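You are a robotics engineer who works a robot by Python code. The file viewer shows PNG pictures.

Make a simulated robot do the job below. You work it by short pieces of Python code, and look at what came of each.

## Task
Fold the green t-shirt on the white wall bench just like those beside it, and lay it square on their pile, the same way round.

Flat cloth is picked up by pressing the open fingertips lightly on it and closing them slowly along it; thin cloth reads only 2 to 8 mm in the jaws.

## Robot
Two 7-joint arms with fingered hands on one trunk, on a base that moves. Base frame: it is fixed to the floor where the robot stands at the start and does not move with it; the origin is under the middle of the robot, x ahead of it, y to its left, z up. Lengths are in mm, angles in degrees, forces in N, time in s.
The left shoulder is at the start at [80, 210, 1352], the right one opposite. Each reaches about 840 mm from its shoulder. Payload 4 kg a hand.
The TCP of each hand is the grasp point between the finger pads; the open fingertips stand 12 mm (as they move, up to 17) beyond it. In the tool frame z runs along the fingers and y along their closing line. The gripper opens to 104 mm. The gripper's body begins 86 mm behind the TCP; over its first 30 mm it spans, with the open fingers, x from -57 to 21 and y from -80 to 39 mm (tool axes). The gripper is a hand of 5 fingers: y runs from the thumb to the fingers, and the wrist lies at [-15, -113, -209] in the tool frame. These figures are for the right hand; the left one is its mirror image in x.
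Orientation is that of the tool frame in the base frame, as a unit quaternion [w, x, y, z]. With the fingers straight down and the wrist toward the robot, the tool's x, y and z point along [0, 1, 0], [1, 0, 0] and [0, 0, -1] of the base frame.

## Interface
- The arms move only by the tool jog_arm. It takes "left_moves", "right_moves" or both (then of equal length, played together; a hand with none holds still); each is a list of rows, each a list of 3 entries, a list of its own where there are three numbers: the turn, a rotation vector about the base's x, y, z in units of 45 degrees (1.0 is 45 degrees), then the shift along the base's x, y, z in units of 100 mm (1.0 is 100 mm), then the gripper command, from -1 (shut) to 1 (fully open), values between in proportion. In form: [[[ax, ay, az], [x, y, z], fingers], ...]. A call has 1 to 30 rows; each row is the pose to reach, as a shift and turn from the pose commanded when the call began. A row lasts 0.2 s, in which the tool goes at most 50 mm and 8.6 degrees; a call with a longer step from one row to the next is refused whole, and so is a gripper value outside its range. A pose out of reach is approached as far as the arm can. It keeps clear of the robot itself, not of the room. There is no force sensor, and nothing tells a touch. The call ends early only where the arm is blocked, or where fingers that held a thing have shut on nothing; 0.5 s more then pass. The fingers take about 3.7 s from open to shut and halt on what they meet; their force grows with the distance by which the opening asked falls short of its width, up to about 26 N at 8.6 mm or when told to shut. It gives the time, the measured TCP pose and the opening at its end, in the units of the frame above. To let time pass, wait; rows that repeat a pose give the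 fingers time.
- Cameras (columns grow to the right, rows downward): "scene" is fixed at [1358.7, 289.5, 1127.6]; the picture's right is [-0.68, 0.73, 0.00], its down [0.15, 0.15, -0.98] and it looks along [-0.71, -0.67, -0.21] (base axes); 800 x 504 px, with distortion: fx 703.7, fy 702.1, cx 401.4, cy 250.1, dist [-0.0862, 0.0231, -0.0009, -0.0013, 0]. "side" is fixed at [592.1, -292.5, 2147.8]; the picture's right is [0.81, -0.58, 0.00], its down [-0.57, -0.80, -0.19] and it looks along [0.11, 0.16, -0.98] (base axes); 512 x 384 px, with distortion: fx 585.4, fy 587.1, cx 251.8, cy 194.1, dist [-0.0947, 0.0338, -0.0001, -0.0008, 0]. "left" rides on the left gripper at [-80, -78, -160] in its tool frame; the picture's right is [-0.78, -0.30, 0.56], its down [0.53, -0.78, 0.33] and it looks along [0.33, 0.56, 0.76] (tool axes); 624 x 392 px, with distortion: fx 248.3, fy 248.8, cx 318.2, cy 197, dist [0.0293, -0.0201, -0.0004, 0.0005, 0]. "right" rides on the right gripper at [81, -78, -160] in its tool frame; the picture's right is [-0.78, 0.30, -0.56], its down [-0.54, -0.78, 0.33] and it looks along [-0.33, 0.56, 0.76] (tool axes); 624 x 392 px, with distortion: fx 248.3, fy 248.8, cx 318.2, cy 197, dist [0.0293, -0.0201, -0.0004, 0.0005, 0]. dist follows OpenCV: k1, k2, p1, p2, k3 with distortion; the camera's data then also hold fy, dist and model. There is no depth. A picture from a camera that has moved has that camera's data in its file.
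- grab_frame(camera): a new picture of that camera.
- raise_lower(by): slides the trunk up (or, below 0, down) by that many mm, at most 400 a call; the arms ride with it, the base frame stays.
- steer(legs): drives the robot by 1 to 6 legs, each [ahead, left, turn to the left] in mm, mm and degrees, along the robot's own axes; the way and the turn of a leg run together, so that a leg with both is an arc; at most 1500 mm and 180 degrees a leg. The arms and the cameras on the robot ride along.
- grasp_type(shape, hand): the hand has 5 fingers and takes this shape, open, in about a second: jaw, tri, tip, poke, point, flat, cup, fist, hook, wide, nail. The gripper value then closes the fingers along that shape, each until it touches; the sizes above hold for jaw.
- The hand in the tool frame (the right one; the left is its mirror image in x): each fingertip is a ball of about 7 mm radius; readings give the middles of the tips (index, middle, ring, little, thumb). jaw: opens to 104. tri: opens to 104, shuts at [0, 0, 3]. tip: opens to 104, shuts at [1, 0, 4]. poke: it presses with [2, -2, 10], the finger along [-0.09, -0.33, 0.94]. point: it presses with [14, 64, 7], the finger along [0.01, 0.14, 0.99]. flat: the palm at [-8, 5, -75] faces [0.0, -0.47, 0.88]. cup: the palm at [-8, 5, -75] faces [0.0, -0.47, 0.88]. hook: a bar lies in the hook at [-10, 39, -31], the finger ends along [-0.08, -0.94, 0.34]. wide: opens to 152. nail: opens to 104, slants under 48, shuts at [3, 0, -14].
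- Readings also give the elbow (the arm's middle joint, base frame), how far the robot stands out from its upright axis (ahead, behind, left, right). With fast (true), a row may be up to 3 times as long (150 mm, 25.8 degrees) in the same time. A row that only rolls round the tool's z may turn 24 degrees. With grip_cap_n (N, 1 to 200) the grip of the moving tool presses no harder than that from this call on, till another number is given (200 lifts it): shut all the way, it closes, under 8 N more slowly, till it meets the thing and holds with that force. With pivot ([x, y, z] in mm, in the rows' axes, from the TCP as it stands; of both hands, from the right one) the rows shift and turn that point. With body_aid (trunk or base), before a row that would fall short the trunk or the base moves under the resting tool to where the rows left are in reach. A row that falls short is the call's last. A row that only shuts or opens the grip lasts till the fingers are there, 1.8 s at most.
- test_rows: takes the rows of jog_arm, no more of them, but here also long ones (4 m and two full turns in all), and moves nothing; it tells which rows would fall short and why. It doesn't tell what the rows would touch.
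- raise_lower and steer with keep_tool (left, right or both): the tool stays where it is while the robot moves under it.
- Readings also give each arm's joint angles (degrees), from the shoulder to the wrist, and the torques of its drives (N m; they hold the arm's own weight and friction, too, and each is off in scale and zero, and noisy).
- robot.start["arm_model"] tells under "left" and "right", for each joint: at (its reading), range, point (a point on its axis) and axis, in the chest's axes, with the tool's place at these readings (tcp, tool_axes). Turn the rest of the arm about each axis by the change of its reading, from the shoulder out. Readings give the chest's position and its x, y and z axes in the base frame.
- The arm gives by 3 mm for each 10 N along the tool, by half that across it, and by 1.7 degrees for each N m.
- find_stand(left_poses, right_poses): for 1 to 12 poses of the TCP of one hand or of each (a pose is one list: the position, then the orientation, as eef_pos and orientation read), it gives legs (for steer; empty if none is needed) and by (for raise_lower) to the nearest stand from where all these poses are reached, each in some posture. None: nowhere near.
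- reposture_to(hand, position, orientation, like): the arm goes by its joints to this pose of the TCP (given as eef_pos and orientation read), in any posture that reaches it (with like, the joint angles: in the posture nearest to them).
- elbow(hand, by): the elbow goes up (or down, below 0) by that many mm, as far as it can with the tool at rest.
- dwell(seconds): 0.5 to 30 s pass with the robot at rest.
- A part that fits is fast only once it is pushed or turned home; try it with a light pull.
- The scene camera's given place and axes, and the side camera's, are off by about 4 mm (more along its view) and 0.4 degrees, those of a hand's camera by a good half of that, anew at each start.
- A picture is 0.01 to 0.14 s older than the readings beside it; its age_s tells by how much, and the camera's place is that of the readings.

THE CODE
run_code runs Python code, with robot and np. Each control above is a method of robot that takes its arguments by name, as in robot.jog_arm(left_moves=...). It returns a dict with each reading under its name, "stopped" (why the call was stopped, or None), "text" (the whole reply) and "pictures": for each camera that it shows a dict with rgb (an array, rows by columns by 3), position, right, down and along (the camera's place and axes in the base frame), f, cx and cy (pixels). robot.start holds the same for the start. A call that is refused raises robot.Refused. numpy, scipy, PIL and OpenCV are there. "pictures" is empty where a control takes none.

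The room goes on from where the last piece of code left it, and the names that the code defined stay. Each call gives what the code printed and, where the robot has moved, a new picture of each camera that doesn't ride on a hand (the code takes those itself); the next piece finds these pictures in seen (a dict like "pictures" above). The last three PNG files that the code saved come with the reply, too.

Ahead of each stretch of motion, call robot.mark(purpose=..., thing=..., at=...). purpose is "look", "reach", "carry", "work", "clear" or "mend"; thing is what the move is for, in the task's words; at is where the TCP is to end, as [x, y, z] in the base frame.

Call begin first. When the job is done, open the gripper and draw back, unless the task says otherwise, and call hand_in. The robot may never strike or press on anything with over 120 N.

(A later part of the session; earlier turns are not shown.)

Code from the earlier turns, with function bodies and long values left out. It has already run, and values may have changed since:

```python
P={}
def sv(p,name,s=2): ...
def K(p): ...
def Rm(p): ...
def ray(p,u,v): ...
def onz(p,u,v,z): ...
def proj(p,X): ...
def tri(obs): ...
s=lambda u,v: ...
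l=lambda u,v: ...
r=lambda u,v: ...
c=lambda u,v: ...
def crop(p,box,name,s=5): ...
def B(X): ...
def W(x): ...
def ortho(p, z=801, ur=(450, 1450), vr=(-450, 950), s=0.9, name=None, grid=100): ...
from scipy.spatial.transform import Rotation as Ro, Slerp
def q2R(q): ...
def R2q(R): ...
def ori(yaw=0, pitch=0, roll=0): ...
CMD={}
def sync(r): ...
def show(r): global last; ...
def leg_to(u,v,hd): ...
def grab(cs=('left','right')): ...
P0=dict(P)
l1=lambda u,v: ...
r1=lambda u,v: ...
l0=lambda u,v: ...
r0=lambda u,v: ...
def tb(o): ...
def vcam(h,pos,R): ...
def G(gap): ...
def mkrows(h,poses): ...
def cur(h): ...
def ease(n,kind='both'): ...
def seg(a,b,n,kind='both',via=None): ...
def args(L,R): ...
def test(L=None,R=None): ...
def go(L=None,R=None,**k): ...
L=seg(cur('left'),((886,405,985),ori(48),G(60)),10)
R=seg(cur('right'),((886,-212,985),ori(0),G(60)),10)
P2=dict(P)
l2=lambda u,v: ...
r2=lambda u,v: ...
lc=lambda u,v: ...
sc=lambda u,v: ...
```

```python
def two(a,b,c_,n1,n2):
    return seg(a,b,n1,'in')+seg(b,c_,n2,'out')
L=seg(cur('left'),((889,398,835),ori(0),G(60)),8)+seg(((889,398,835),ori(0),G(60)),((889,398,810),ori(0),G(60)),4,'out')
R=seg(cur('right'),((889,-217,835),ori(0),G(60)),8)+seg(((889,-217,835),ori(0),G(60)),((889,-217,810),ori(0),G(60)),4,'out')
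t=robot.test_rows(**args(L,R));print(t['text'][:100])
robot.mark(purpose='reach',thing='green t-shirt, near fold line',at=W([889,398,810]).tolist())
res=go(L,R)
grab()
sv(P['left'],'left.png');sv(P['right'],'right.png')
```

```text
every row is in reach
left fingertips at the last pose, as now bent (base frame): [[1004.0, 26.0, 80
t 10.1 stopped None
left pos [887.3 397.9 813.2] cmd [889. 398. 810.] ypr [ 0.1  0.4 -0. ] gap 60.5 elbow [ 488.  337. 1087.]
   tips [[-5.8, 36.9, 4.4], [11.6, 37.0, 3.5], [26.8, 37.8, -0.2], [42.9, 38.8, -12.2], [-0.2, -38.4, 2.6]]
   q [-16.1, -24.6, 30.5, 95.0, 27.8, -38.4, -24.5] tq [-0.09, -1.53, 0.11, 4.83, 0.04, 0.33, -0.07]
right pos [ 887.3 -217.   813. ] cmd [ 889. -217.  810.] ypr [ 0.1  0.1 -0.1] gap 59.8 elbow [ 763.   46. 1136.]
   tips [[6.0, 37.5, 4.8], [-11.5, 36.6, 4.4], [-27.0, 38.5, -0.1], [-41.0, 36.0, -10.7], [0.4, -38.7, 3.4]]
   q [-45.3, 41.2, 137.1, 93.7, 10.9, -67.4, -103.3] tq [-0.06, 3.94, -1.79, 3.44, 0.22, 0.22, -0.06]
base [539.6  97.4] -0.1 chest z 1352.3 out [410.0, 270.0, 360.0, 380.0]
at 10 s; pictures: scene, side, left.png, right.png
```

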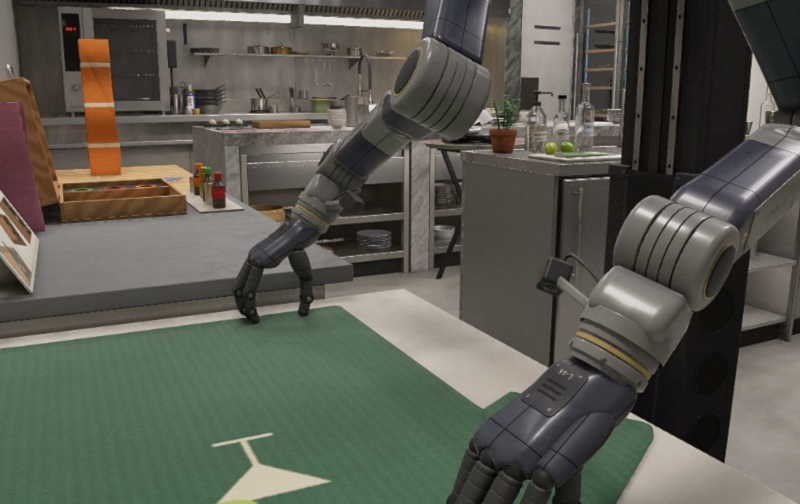

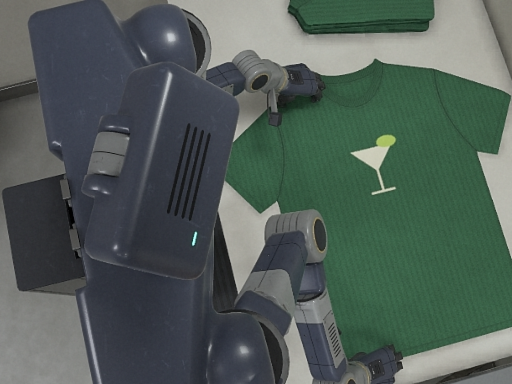

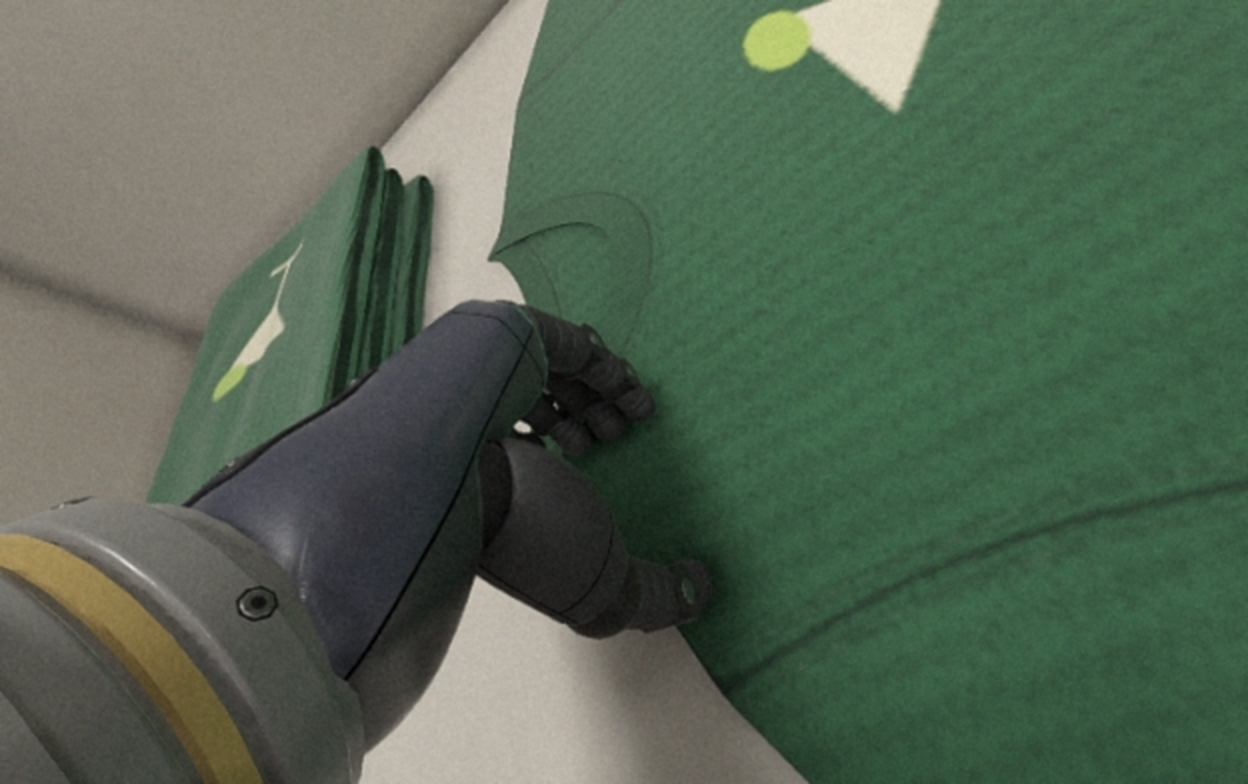

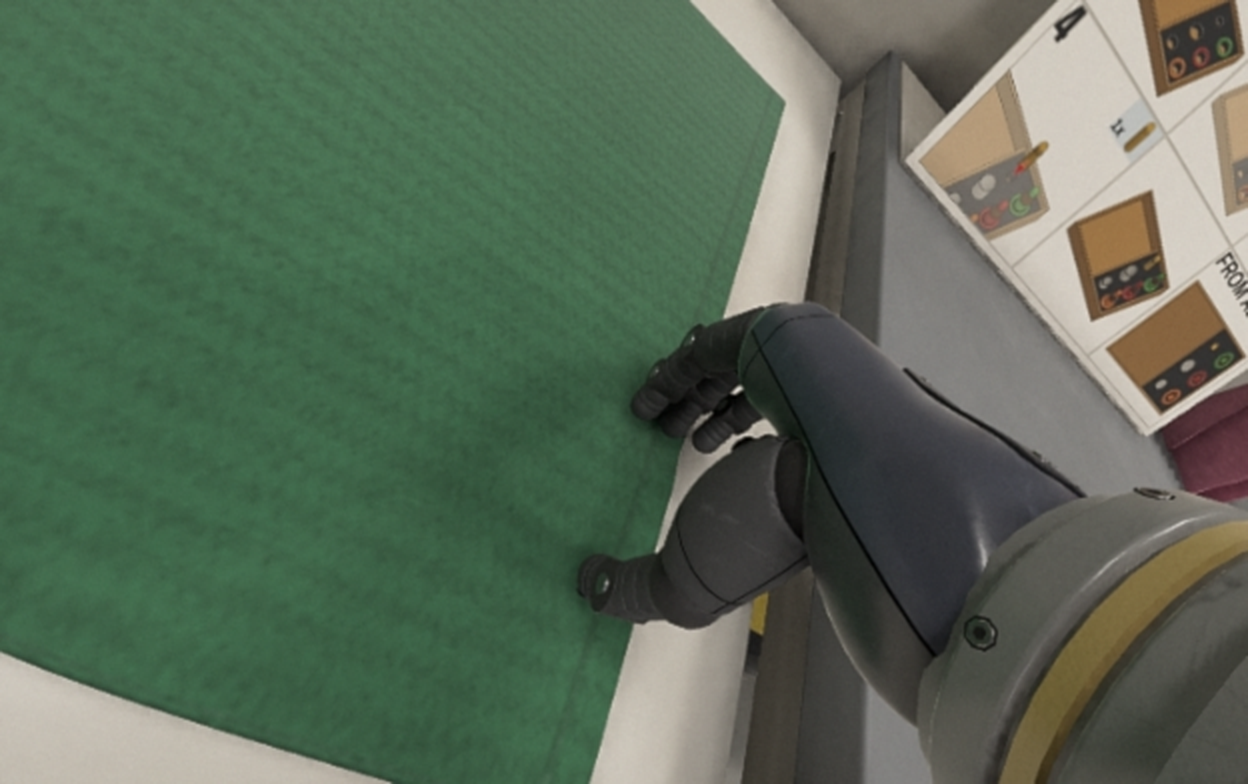

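```python
crop(P['left'],(230,80,350,190),'c1.png',8)
def pinch_rows(p,R_,g0,n=14):
    return [(np.array(p,float),R_,G(g0+(0-g0)*(i+1)/n)) for i in range(n)]+[(np.array(p,float),R_,-1.0)]
L=[((889,398,808.5),ori(0,-1.3),G(60))]+pinch_rows((889,398,808.5),ori(0,-1.3),60)
R=[((889,-217,808.5),ori(0,-1.0),G(60))]+pinch_rows((889,-217,808.5),ori(0,-1.0),60)
robot.mark(purpose='work',thing='green t-shirt, pinch the near fold line',at=W([889,398,809]).tolist())
res=go(L,R)
grab()
sv(P['left'],'left.png');sv(P['right'],'right.png')
```

```text
t 15.1 stopped None
left pos [887.8 396.9 813.1] cmd [889.  398.  808.5] ypr [-0.  -0.7 -0.1] gap 8.6 elbow [ 492.  336. 1084.]
   tips [[-4.6, 11.9, 4.0], [11.4, 10.1, 3.0], [26.8, 6.8, 1.1], [42.8, 8.5, -12.9], [-1.5, -4.0, -0.3]]
   q [-16.2, -23.7, 30.8, 95.0, 26.8, -40.3, -23.9] tq [0.48, -2.53, 0.71, 3.97, -0.27, 0.23, -0.17]
right pos [ 887.9 -216.8  812.7] cmd [ 889.  -217.   808.5] ypr [ 0.1 -0.6 -0.1] gap 11.2 elbow [ 763.   46. 1137.]
   tips [[5.4, 12.3, 4.2], [-11.4, 14.0, 3.2], [-26.7, 8.9, -0.3], [-42.5, 10.5, -12.0], [1.6, -2.7, 0.4]]
   q [-45.2, 41.4, 136.5, 93.7, 9.7, -67.0, -102.4] tq [0.08, 4.09, -1.31, 3.33, -0.21, 0.44, -0.07]
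base [539.6  97.4] -0.1 chest z 1352.2 out [400.0, 270.0, 360.0, 380.0]
at 15 s; pictures: scene, side, c1.png, left.png, right.png
```

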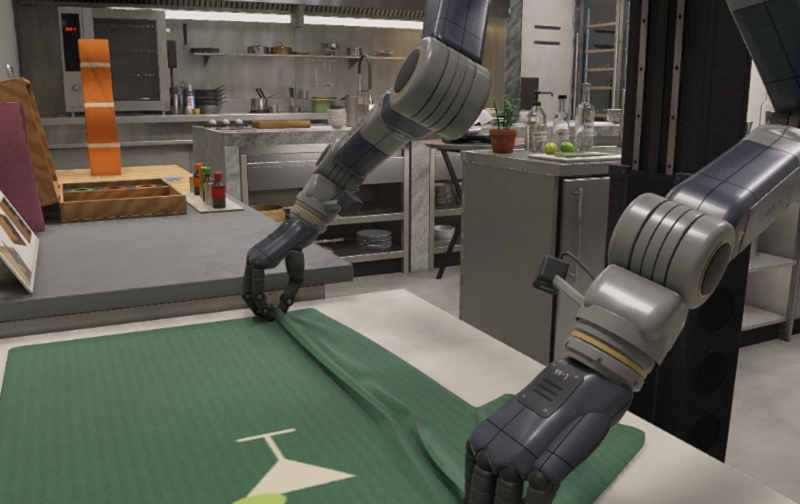

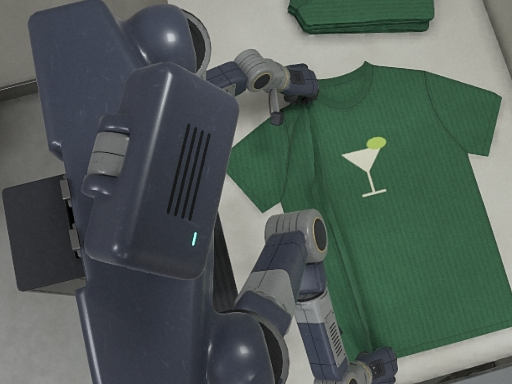

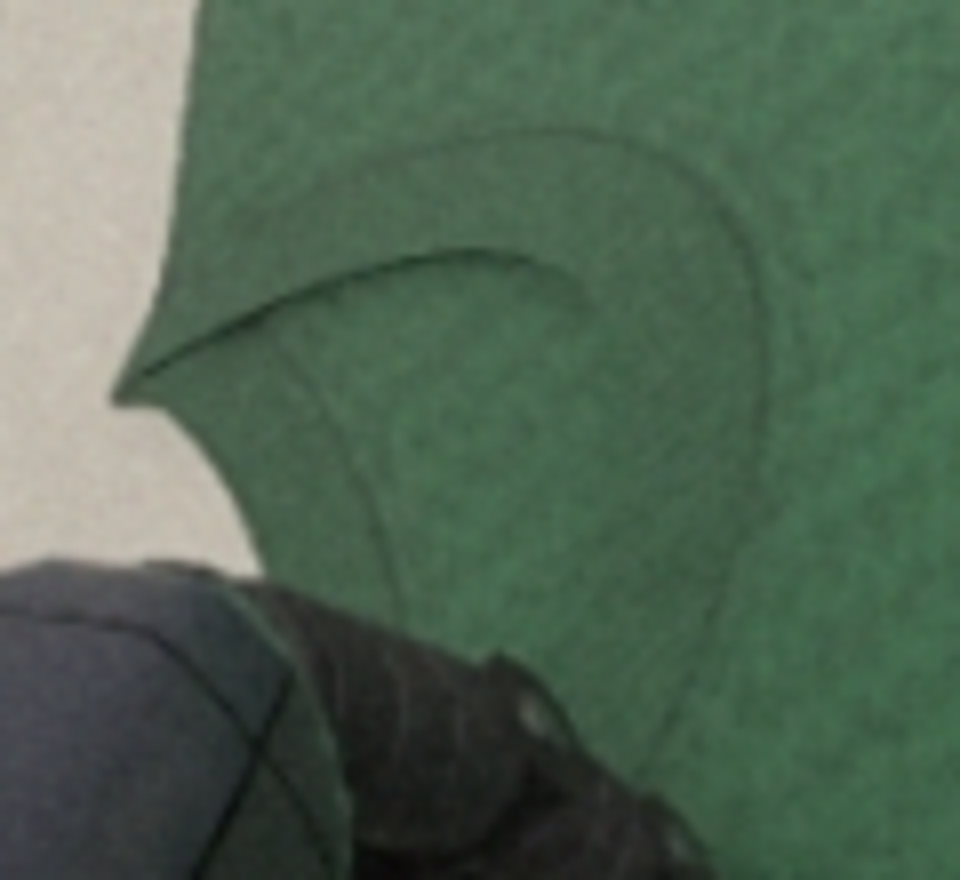

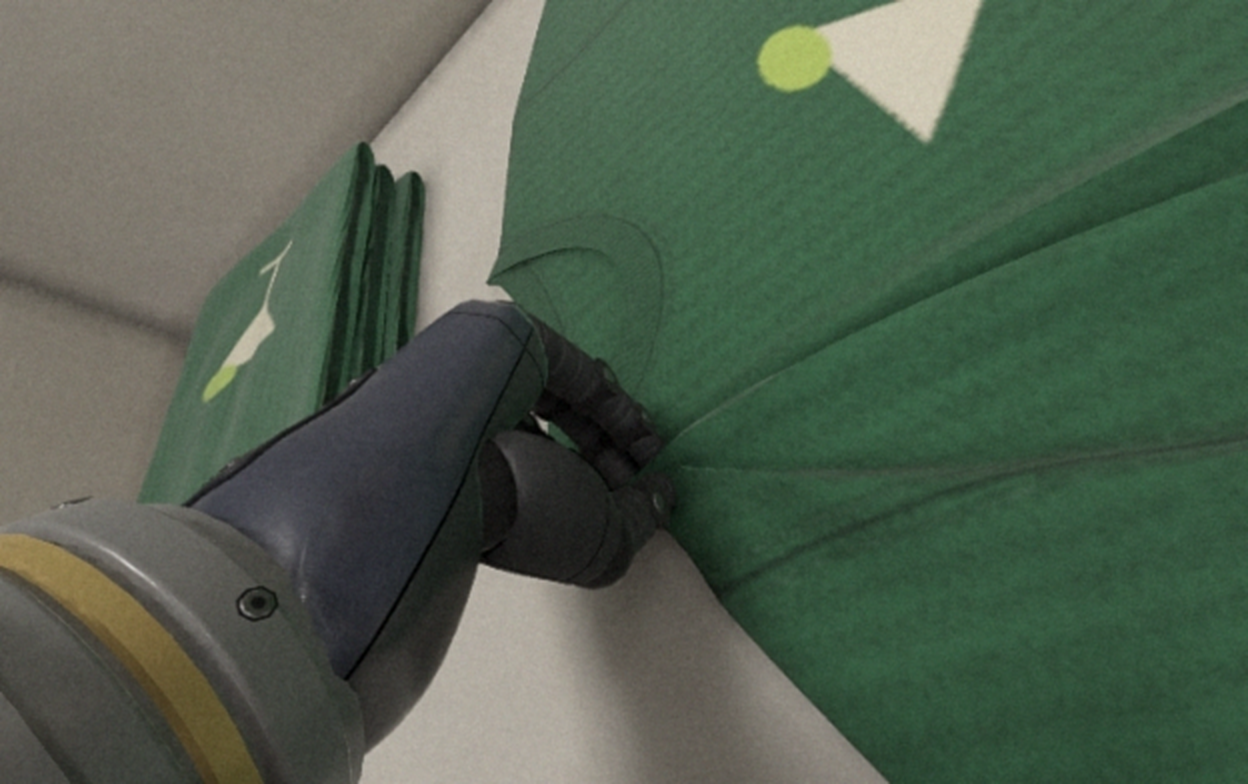

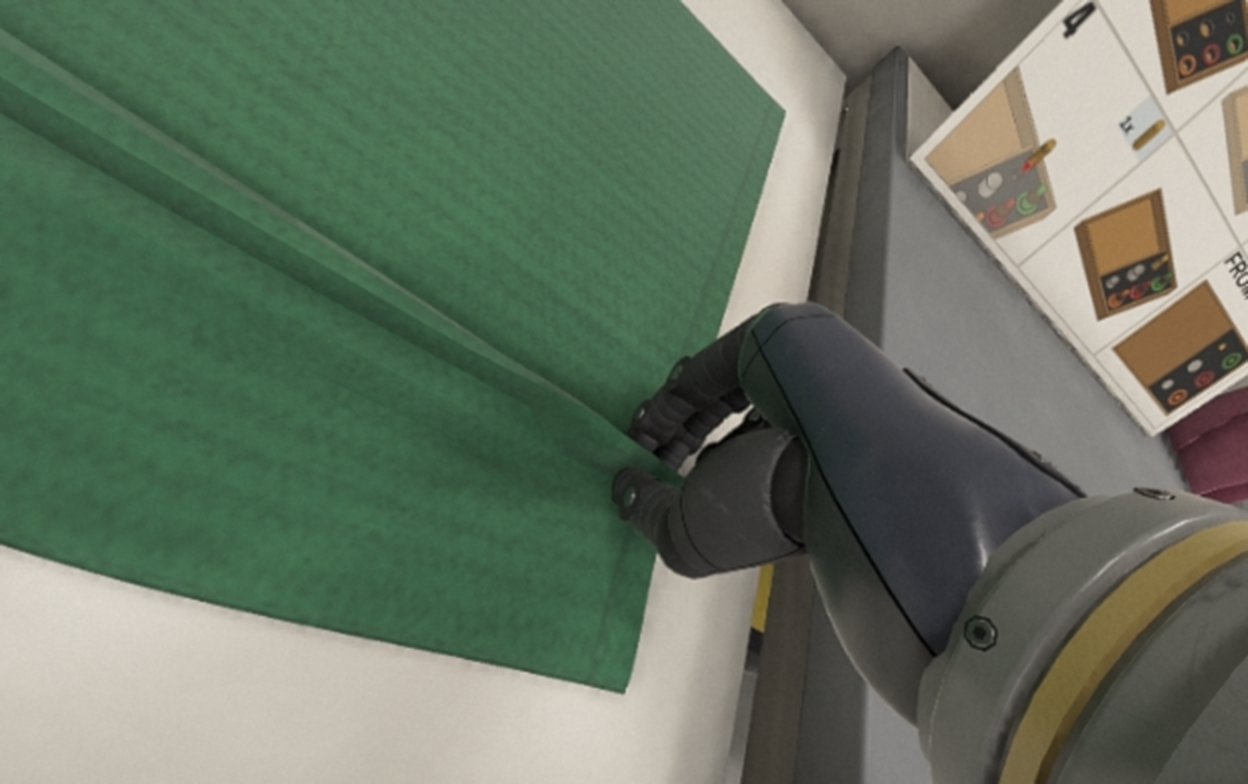

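```python
L=seg(cur('left'),((1095,401,1060),ori(0,0),-1),16,via=(930,401,975))
R=seg(cur('right'),((1095,-220,1060),ori(0,0),-1),16,via=(930,-220,975))
t=robot.test_rows(**args(L,R));print(t['text'][:100])
robot.mark(purpose='work',thing='green t-shirt, fold the near side under',at=W([1095,401,1060]).tolist())
res=go(L,R)
grab()
sv(P['left'],'left.png');sv(P['right'],'right.png')
```

```text
every row is in reach
left fingertips at the last pose, as now bent (base frame): [[1171.0, -41.0, 1
t 19.5 stopped None
left pos [1093.6  401.3 1061.1] cmd [1095.  401. 1060.] ypr [ 0.1 -0.1  0.3] gap 4.5 elbow [ 779.  272. 1096.]
   tips [[-11.4, 11.0, 3.3], [9.7, 11.2, 4.2], [26.7, 4.2, -0.7], [42.0, 6.1, -12.8], [-4.7, -3.5, 1.2]]
   q [-9.0, 34.6, 35.5, 95.2, -3.4, -90.1, -28.4] tq [0.04, 9.71, -2.18, 5.35, 0.35, 1.01, -0.11]
right pos [1093.7 -220.  1061.3] cmd [1095. -220. 1060.] ypr [ 0.  -0.1 -0.2] gap 9.0 elbow [ 862.   43. 1251.]
   tips [[5.4, 12.3, 4.2], [-10.3, 13.9, 3.4], [-27.6, 7.7, 0.0], [-42.9, 10.3, -12.2], [2.2, -1.8, 0.3]]
   q [-29.1, 70.4, 88.3, 93.8, -36.8, -77.0, -67.3] tq [-0.46, 10.8, -5.16, 2.59, 0.75, 0.56, -0.03]
base [539.6  97.4] -0.1 chest z 1352.0 out [600.0, 270.0, 370.0, 380.0]
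at 20 s; pictures: scene, side, left.png, right.png
```

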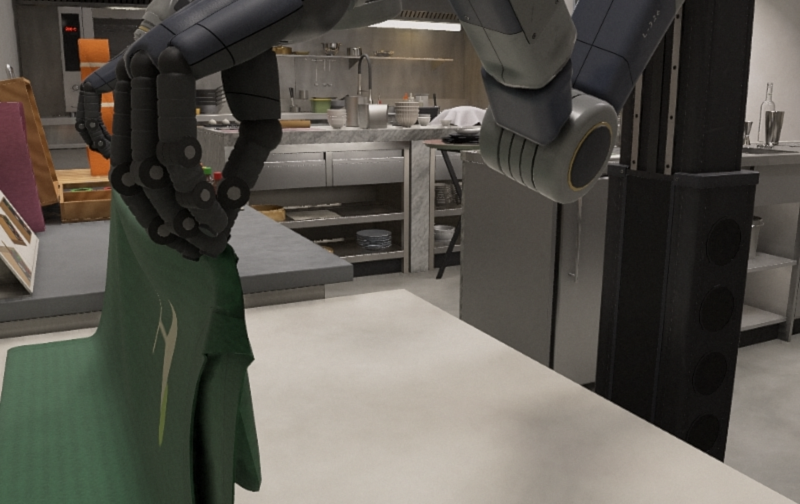

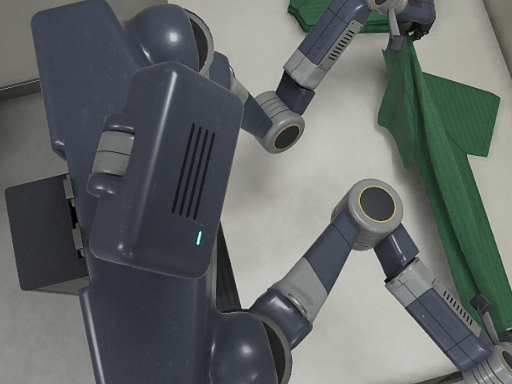

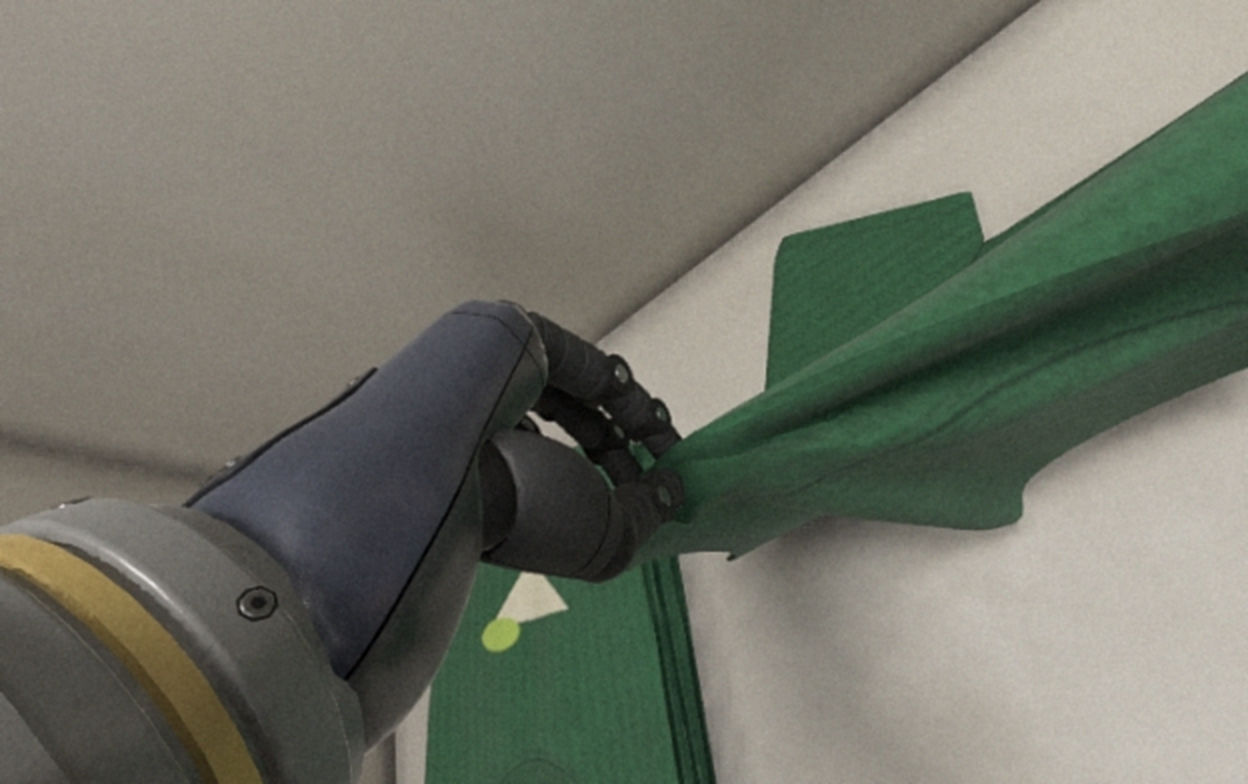

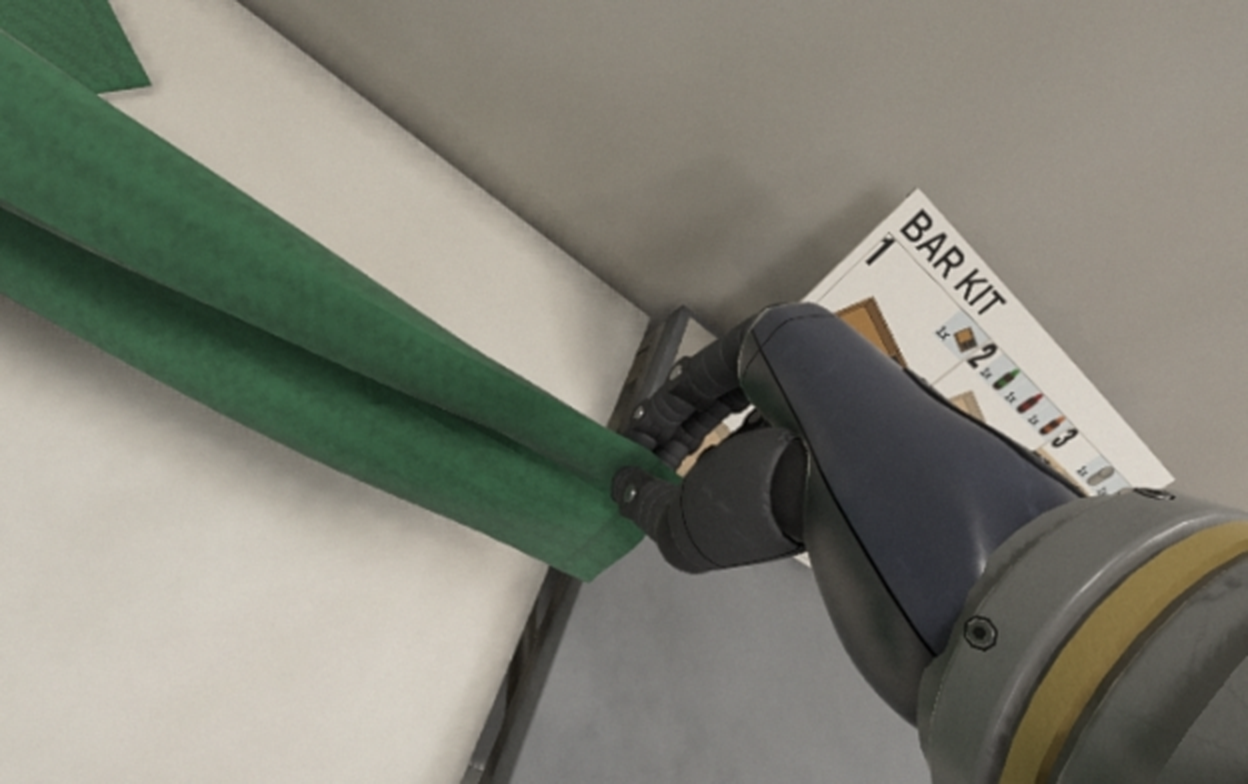

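```python
P['side']=seen['side'];P['scene']=seen['scene']
crop(P['side'],(340,10,512,210),'c1.png',6)
crop(P['scene'],(0,130,400,504),'c2.png',3)
S=lambda u,v:(P['side'],u,v)
print(tb([l(730,559),S(378,122)]),tb([l(1020,518),S(407,167)]), tb([l(1020,518),c(260,488)]))
```

```text
(array([ 804.8,   52.4, 1847.1]), [58.9, 58.9]) (array([1115.5,  234.9,  631.6]), [46.0, 46.0]) (array([1053.9,  285. ,  837. ]), [3.6, 3.6])
at 20 s; pictures: c1.png, c2.png
```

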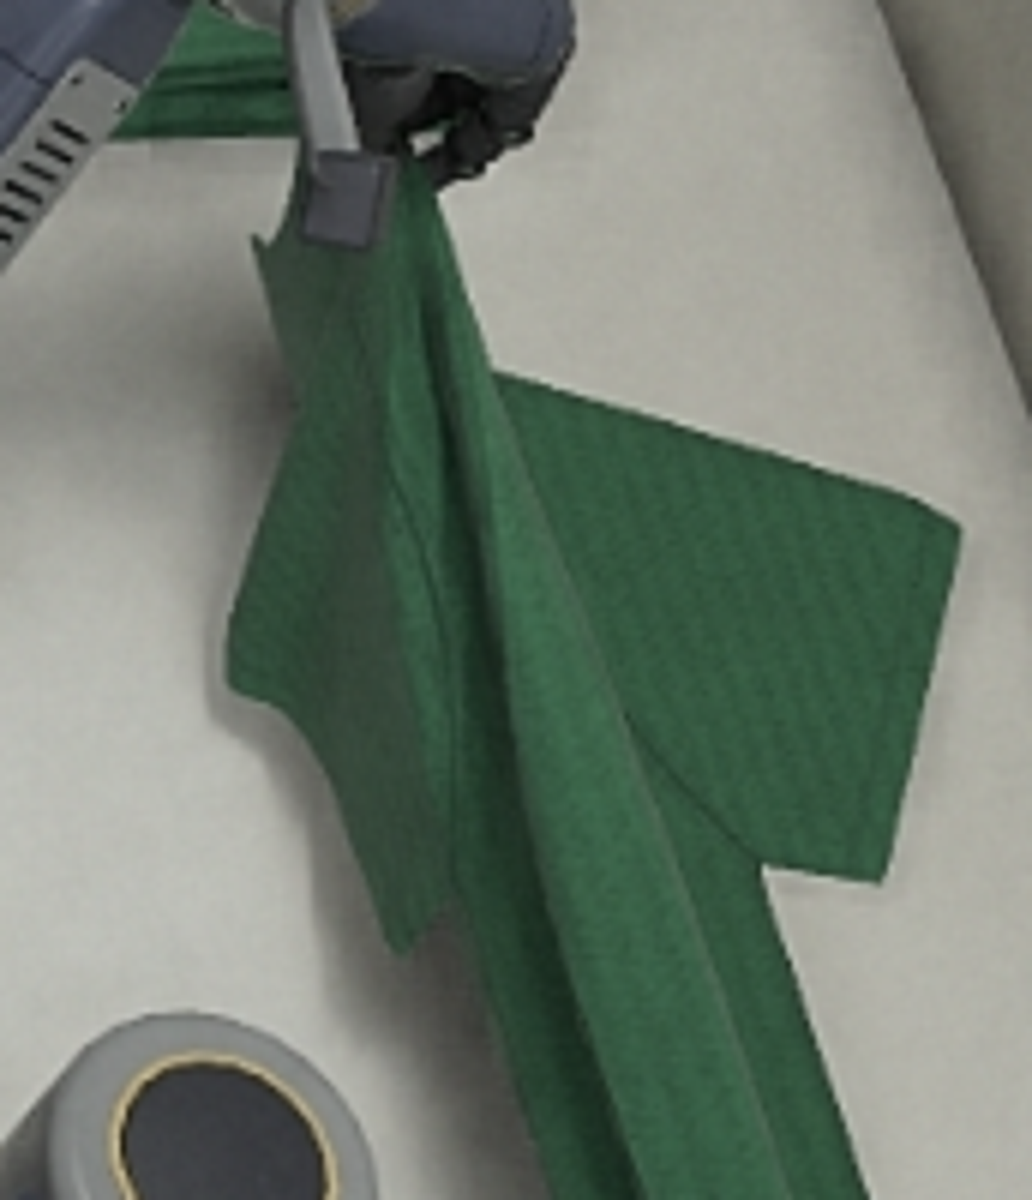

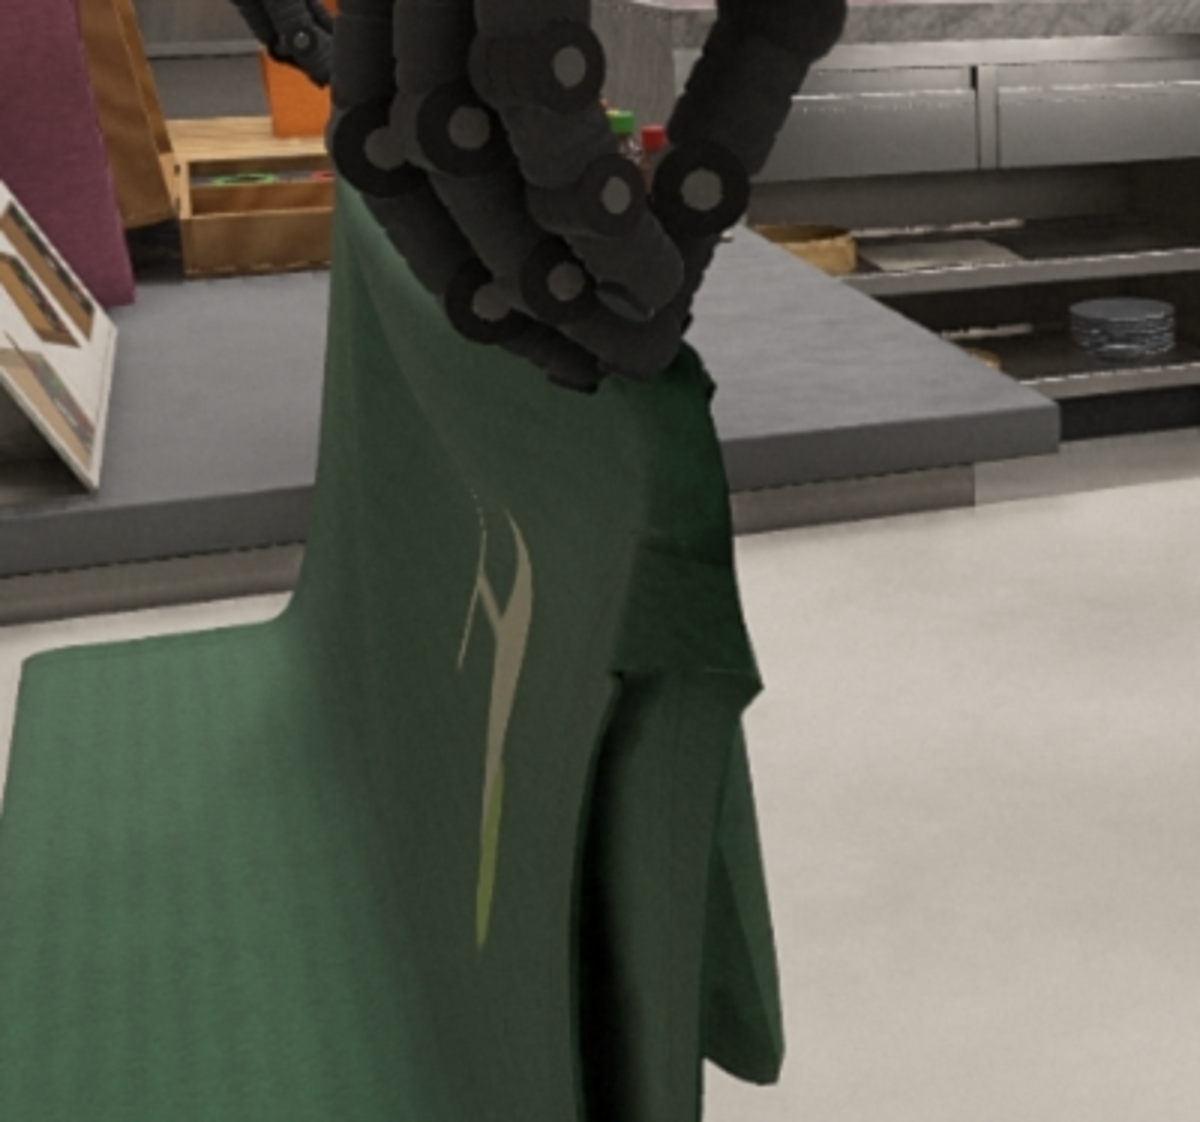

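```python
from scipy.interpolate import PchipInterpolator
def path(pts,n,kind='both'):
    # pts: rows of [u,v,z,yaw,pitch,g]; smooth curve by arc length
    pts=np.array(pts,float);d=np.r_[0,np.cumsum(np.linalg.norm(np.diff(pts[:,:3],axis=0),axis=1)+1e-6)]
    f=PchipInterpolator(d/d[-1],pts);o=[]
    for t in ease(n,kind):
        x=f(min(t,1));o.append((x[:3],ori(x[3],x[4]),float(np.clip(x[5],-1,1))))
    return o
def both(uzp,vl,vr,n,kind='both',g=-1):
    return [path([[u,v,z,0,p,g] for u,z,p in uzp],n,kind) for v in (vl,vr)]
L,R=both([(1095,1060,0),(1080,1033,4),(1042,1012,9),(995,980,14),(960,945,16),(900,890,18),(850,835,18),(840,818,18)],402,-221,28)
t=robot.test_rows(**args(L,R));print(t['text'][:300])
L,R=both([(1095,1060,0),(1080,1033,4),(1042,1012,9),(995,980,14),(968,952,16)],402,-221,13)
res=go(L,R)
grab()
sv(P['left'],'left.png');sv(P['right'],'right.png')
```

```text
every row is in reach
left fingertips at the last pose, as now bent (base frame): [[934.0, 53.0, 819.0], [941.0, 72.0, 818.0], [941.0, 91.0, 820.0], [944.0, 106.0, 833.0], [922.0, 64.0, 817.0]]
right fingertips at the last pose, as now bent (base frame): [[713.0, -513.0, 819.0], [709.0, -527.0, 820.
t 24.1 stopped None
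left pos [965.9 401.8 953.1] cmd [968. 402. 952.] ypr [ 0.1 16.2 -0.2] gap 4.2 elbow [ 514.  330. 1075.]
   tips [[-11.4, 11.0, 3.3], [9.7, 11.2, 4.2], [26.7, 4.2, -0.7], [42.0, 6.1, -12.8], [-5.0, -3.0, 0.9]]
   q [-17.2, -19.3, 37.8, 111.1, 31.9, -45.5, -25.1] tq [0.1, 0.84, 0.98, 6.59, 0.25, 1.09, -0.11]
right pos [ 966.  -221.4  952.7] cmd [ 968. -221.  952.] ypr [-0.1 15.6 -0.2] gap 8.3 elbow [ 788.   61. 1168.]
   tips [[5.3, 13.9, 3.9], [-11.2, 14.6, 3.5], [-27.6, 7.7, 0.0], [-43.2, 8.6, -11.4], [2.2, -1.8, 0.3]]
   q [-42.9, 49.9, 125.3, 109.8, 14.2, -79.4, -96.6] tq [-0.39, 6.09, -3.61, 5.11, 1.0, 0.02, 0.03]
base [539.6  97.4] -0.1 chest z 1352.4 out [470.0, 270.0, 370.0, 380.0]
at 24 s; pictures: scene, side, left.png, right.png
```

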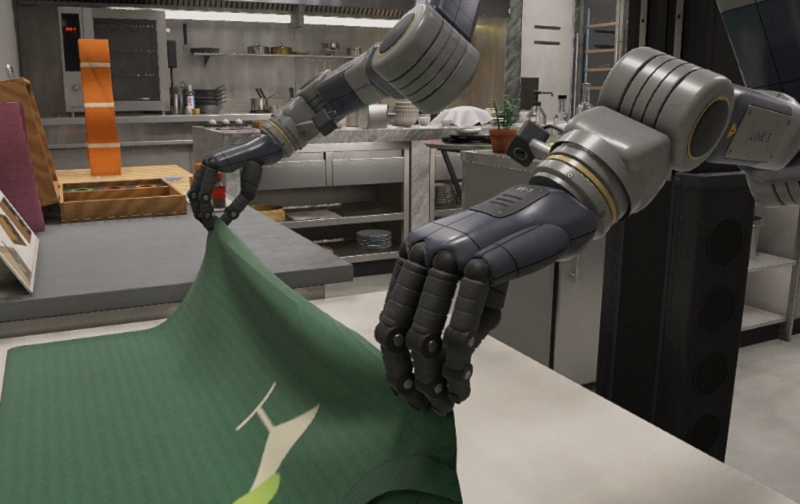

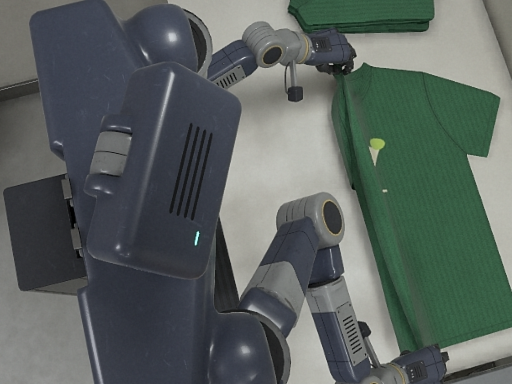

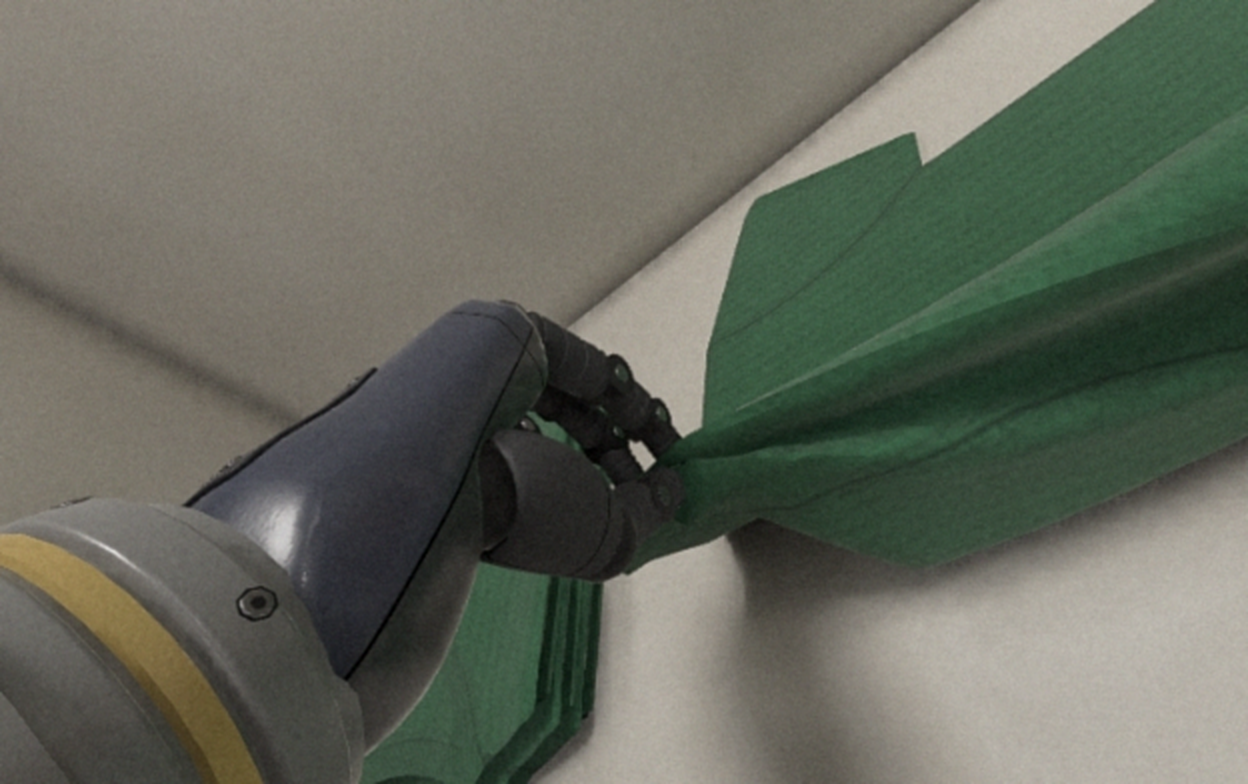

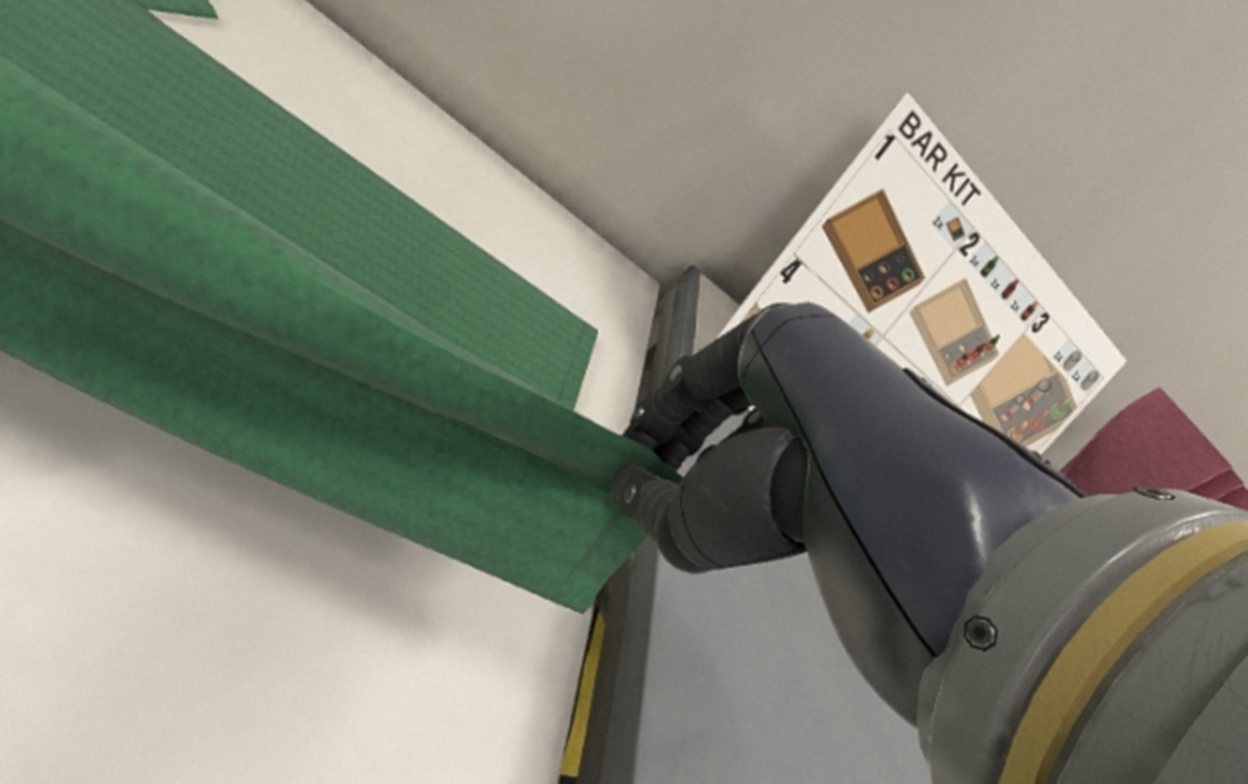

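```python
L,R=both([(968,952,16),(928,917,17),(882,882,18),(840,838,18),(824,821,18)],403,-222,14)
t=robot.test_rows(**args(L,R));print(t['text'][:60])
robot.mark(purpose='work',thing='green t-shirt, fold the near side under',at=W([824,403,821]).tolist())
res=go(L,R)
grab()
sv(P['left'],'left.png');sv(P['right'],'right.png')
```

```text
right hand would fall short: row 9, 10, 11, 12, 13, 14 (row 
t 27.2 stopped None
left pos [862.7 402.5 866.7] cmd [824. 403. 821.] ypr [ 0.1 17.8 -0.2] gap 4.2 elbow [ 416.  398. 1156.]
   tips [[-11.4, 11.0, 3.3], [9.7, 11.2, 4.2], [26.7, 4.2, -0.7], [42.0, 6.1, -12.8], [-5.0, -3.0, 0.9]]
   q [-25.6, -45.8, 28.1, 102.3, 55.4, -8.7, -35.8] tq [0.46, -5.02, 1.67, 5.52, 0.02, 1.14, -0.15]
right pos [ 875.8 -222.4  879. ] cmd [ 824. -222.  821.] ypr [ 0.  18.1  0. ] gap 8.3 elbow [ 807.   21. 1153.]
   tips [[5.3, 13.9, 3.9], [-11.2, 14.6, 3.5], [-27.6, 7.7, 0.0], [-43.2, 8.6, -11.4], [2.2, -1.8, 0.3]]
   q [-33.3, 45.3, 146.6, 102.8, 24.6, -91.0, -121.8] tq [-0.27, 4.86, -2.7, 4.95, 1.01, -0.37, 0.07]
base [539.6  97.4] -0.1 chest z 1352.4 out [370.0, 270.0, 370.0, 380.0]
at 27 s; pictures: scene, side, left.png, right.png
```

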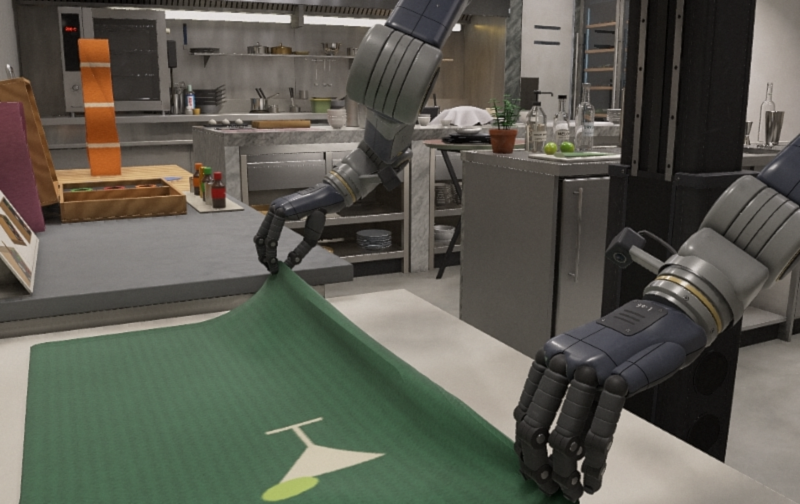

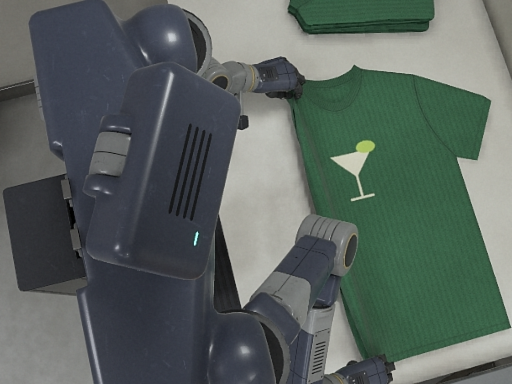

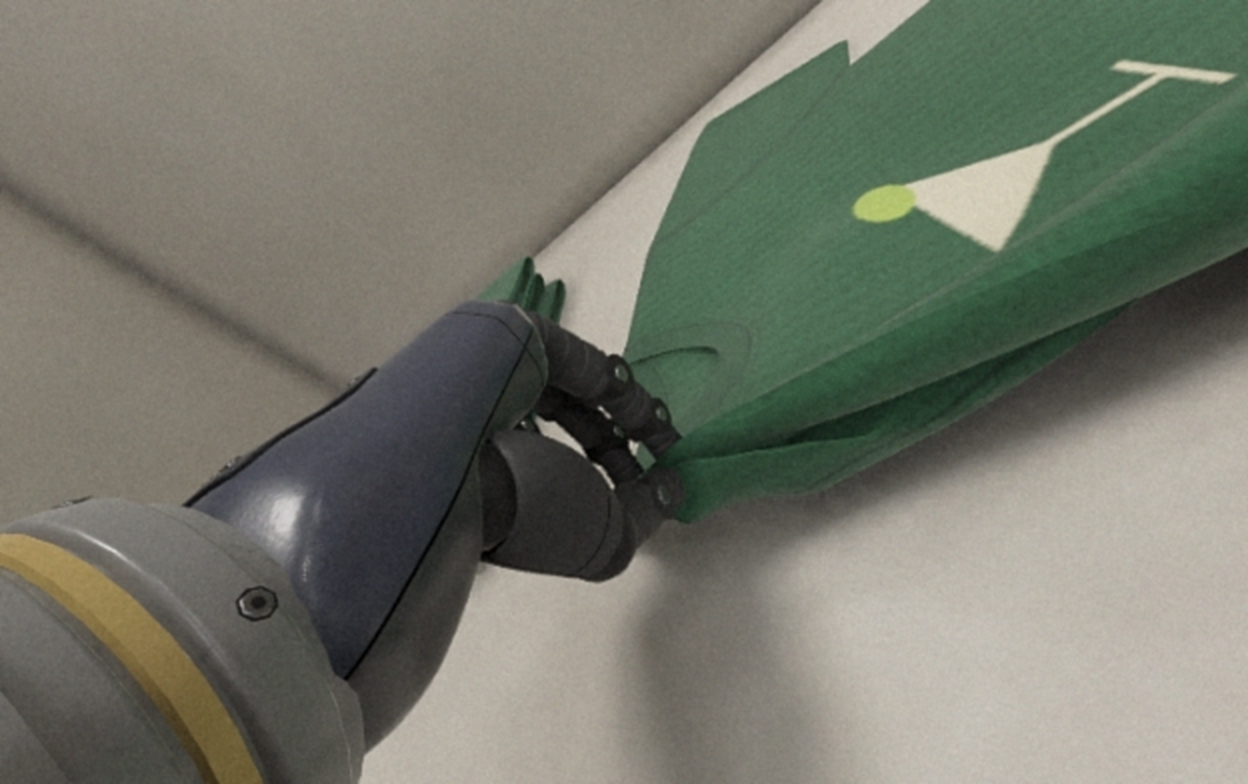

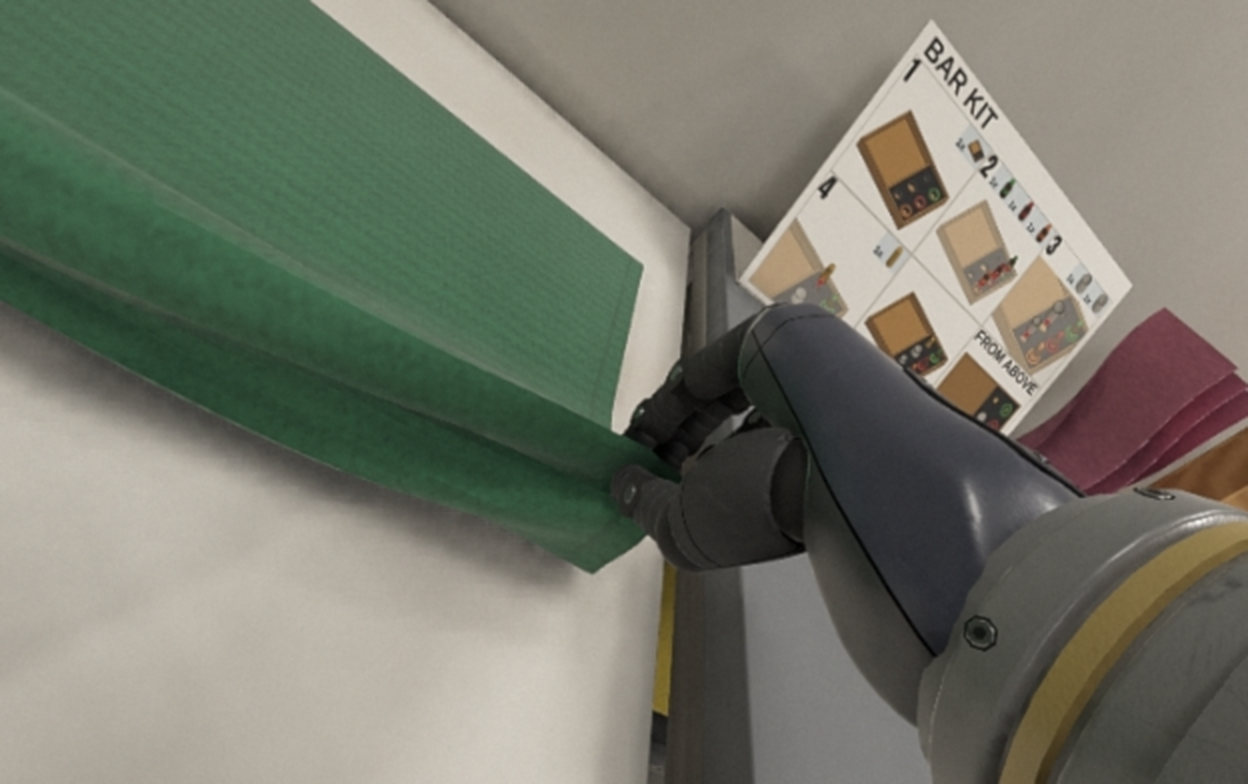

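```python
print(res['text'][:700]);print(t['text'])
sync(res)
print(B(onz(*r(592,572),803)))
Lt=seg(cur('left'),((822,403,821),ori(0,10),-1),8);Rt=seg(cur('right'),((822,-222,821),ori(0,0),-1),8)
t=test(Lt,Rt)
Lt=seg(cur('left'),((870,403,821),ori(0,12),-1),8);Rt=seg(cur('right'),((870,-222,821),ori(0,8),-1),8)
t=test(Lt,Rt)
```

```text
time_s: 27.2
left_eef_pos: [950.2, 58.7, 866.7]
left_orientation: [0.129, 0.816, 0.557, 0.086]
left_finger_gap: 4.2
left_shape: jaw
left_fingertips: [[-11.4, 11.0, 3.3], [9.7, 11.2, 4.2], [26.7, 4.2, -0.7], [42.0, 6.1, -12.8], [-5.0, -3.0, 0.9]]
left_joint angles: [-25.6, -45.8, 28.1, 102.3, 55.4, -8.7, -35.8]
left_joint torques: [0.46, -5.02, 1.67, 5.52, 0.02, 1.14, -0.15]
left_elbow: [533.0, 218.0, 1156.0]
right_eef_pos: [733.6, -527.6, 879.0]
right_orientation: [0.13, 0.816, 0.556, 0.089]
right_finger_gap: 8.3
right_shape: jaw
right_fingertips: [[5.3, 13.9, 3.9], [-11.2, 14.6, 3.5], [-27.6, 7.7, 0.0], [-43.2, 8.6, -11.4], [2.2, -1.8, 0.3]]
right_joint angles: [-33.3, 45.3, 146.6, 102.8, 2
right hand would fall short: row 9, 10, 11, 12, 13, 14 (row 9: joint 3 at its end (1 is at the shoulder); short by 18.0 mm and 0.0 degrees; another posture of the arm reaches the last pose; with body_aid the robot looks for a place from which the rows are in reach)
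left fingertips at the last pose, as now bent (base frame): [[920.0, 59.0, 822.0], [927.0, 79.0, 822.0], [926.0, 98.0, 823.0], [930.0, 112.0, 836.0], [909.0, 70.0, 820.0]]
right fingertips at the last pose, as now bent (base frame): [[699.0, -509.0, 822.0], [693.0, -523.0, 822.0], [681.0, -536.0, 824.0], [673.0, -550.0, 836.0], [683.0, -505.0, 821.0]]
[ 884.16571962 -256.78604045  803.        ]
every row is in reach
left fingertips at the last pose, as now bent (base frame): [[920.0, 60.0, 819.0], [928.0, 79.0, 819.0], [927.0, 98.0, 821.0], [932.0, 112.0, 835.0], [909.0, 71.0, 819.0]]
right fingertips at the last pose, as now bent (base frame): [[699.0, -508.0, 817.0], [693.0, -523.0, 817.0], [681.0, -536.0, 821.0], [676.0, -551.0, 833.0], [683.0, -505.0, 821.0]]
every row is in reach
left fingertips at the last pose, as now bent (base frame): [[965.0, 42.0, 819.0], [972.0, 62.0, 819.0], [971.0, 80.0, 821.0], [976.0, 94.0, 835.0], [953.0, 53.0, 819.0]]
right fingertips at the last pose, as now bent (base frame): [[744.0, -526.0, 819.0], [738.0, -541.0, 819.0], [726.0, -554.0, 822.0], [719.0, -568.0, 834.0], [727.0, -523.0, 820.0]]
at 28 s; pictures: scene, side
```

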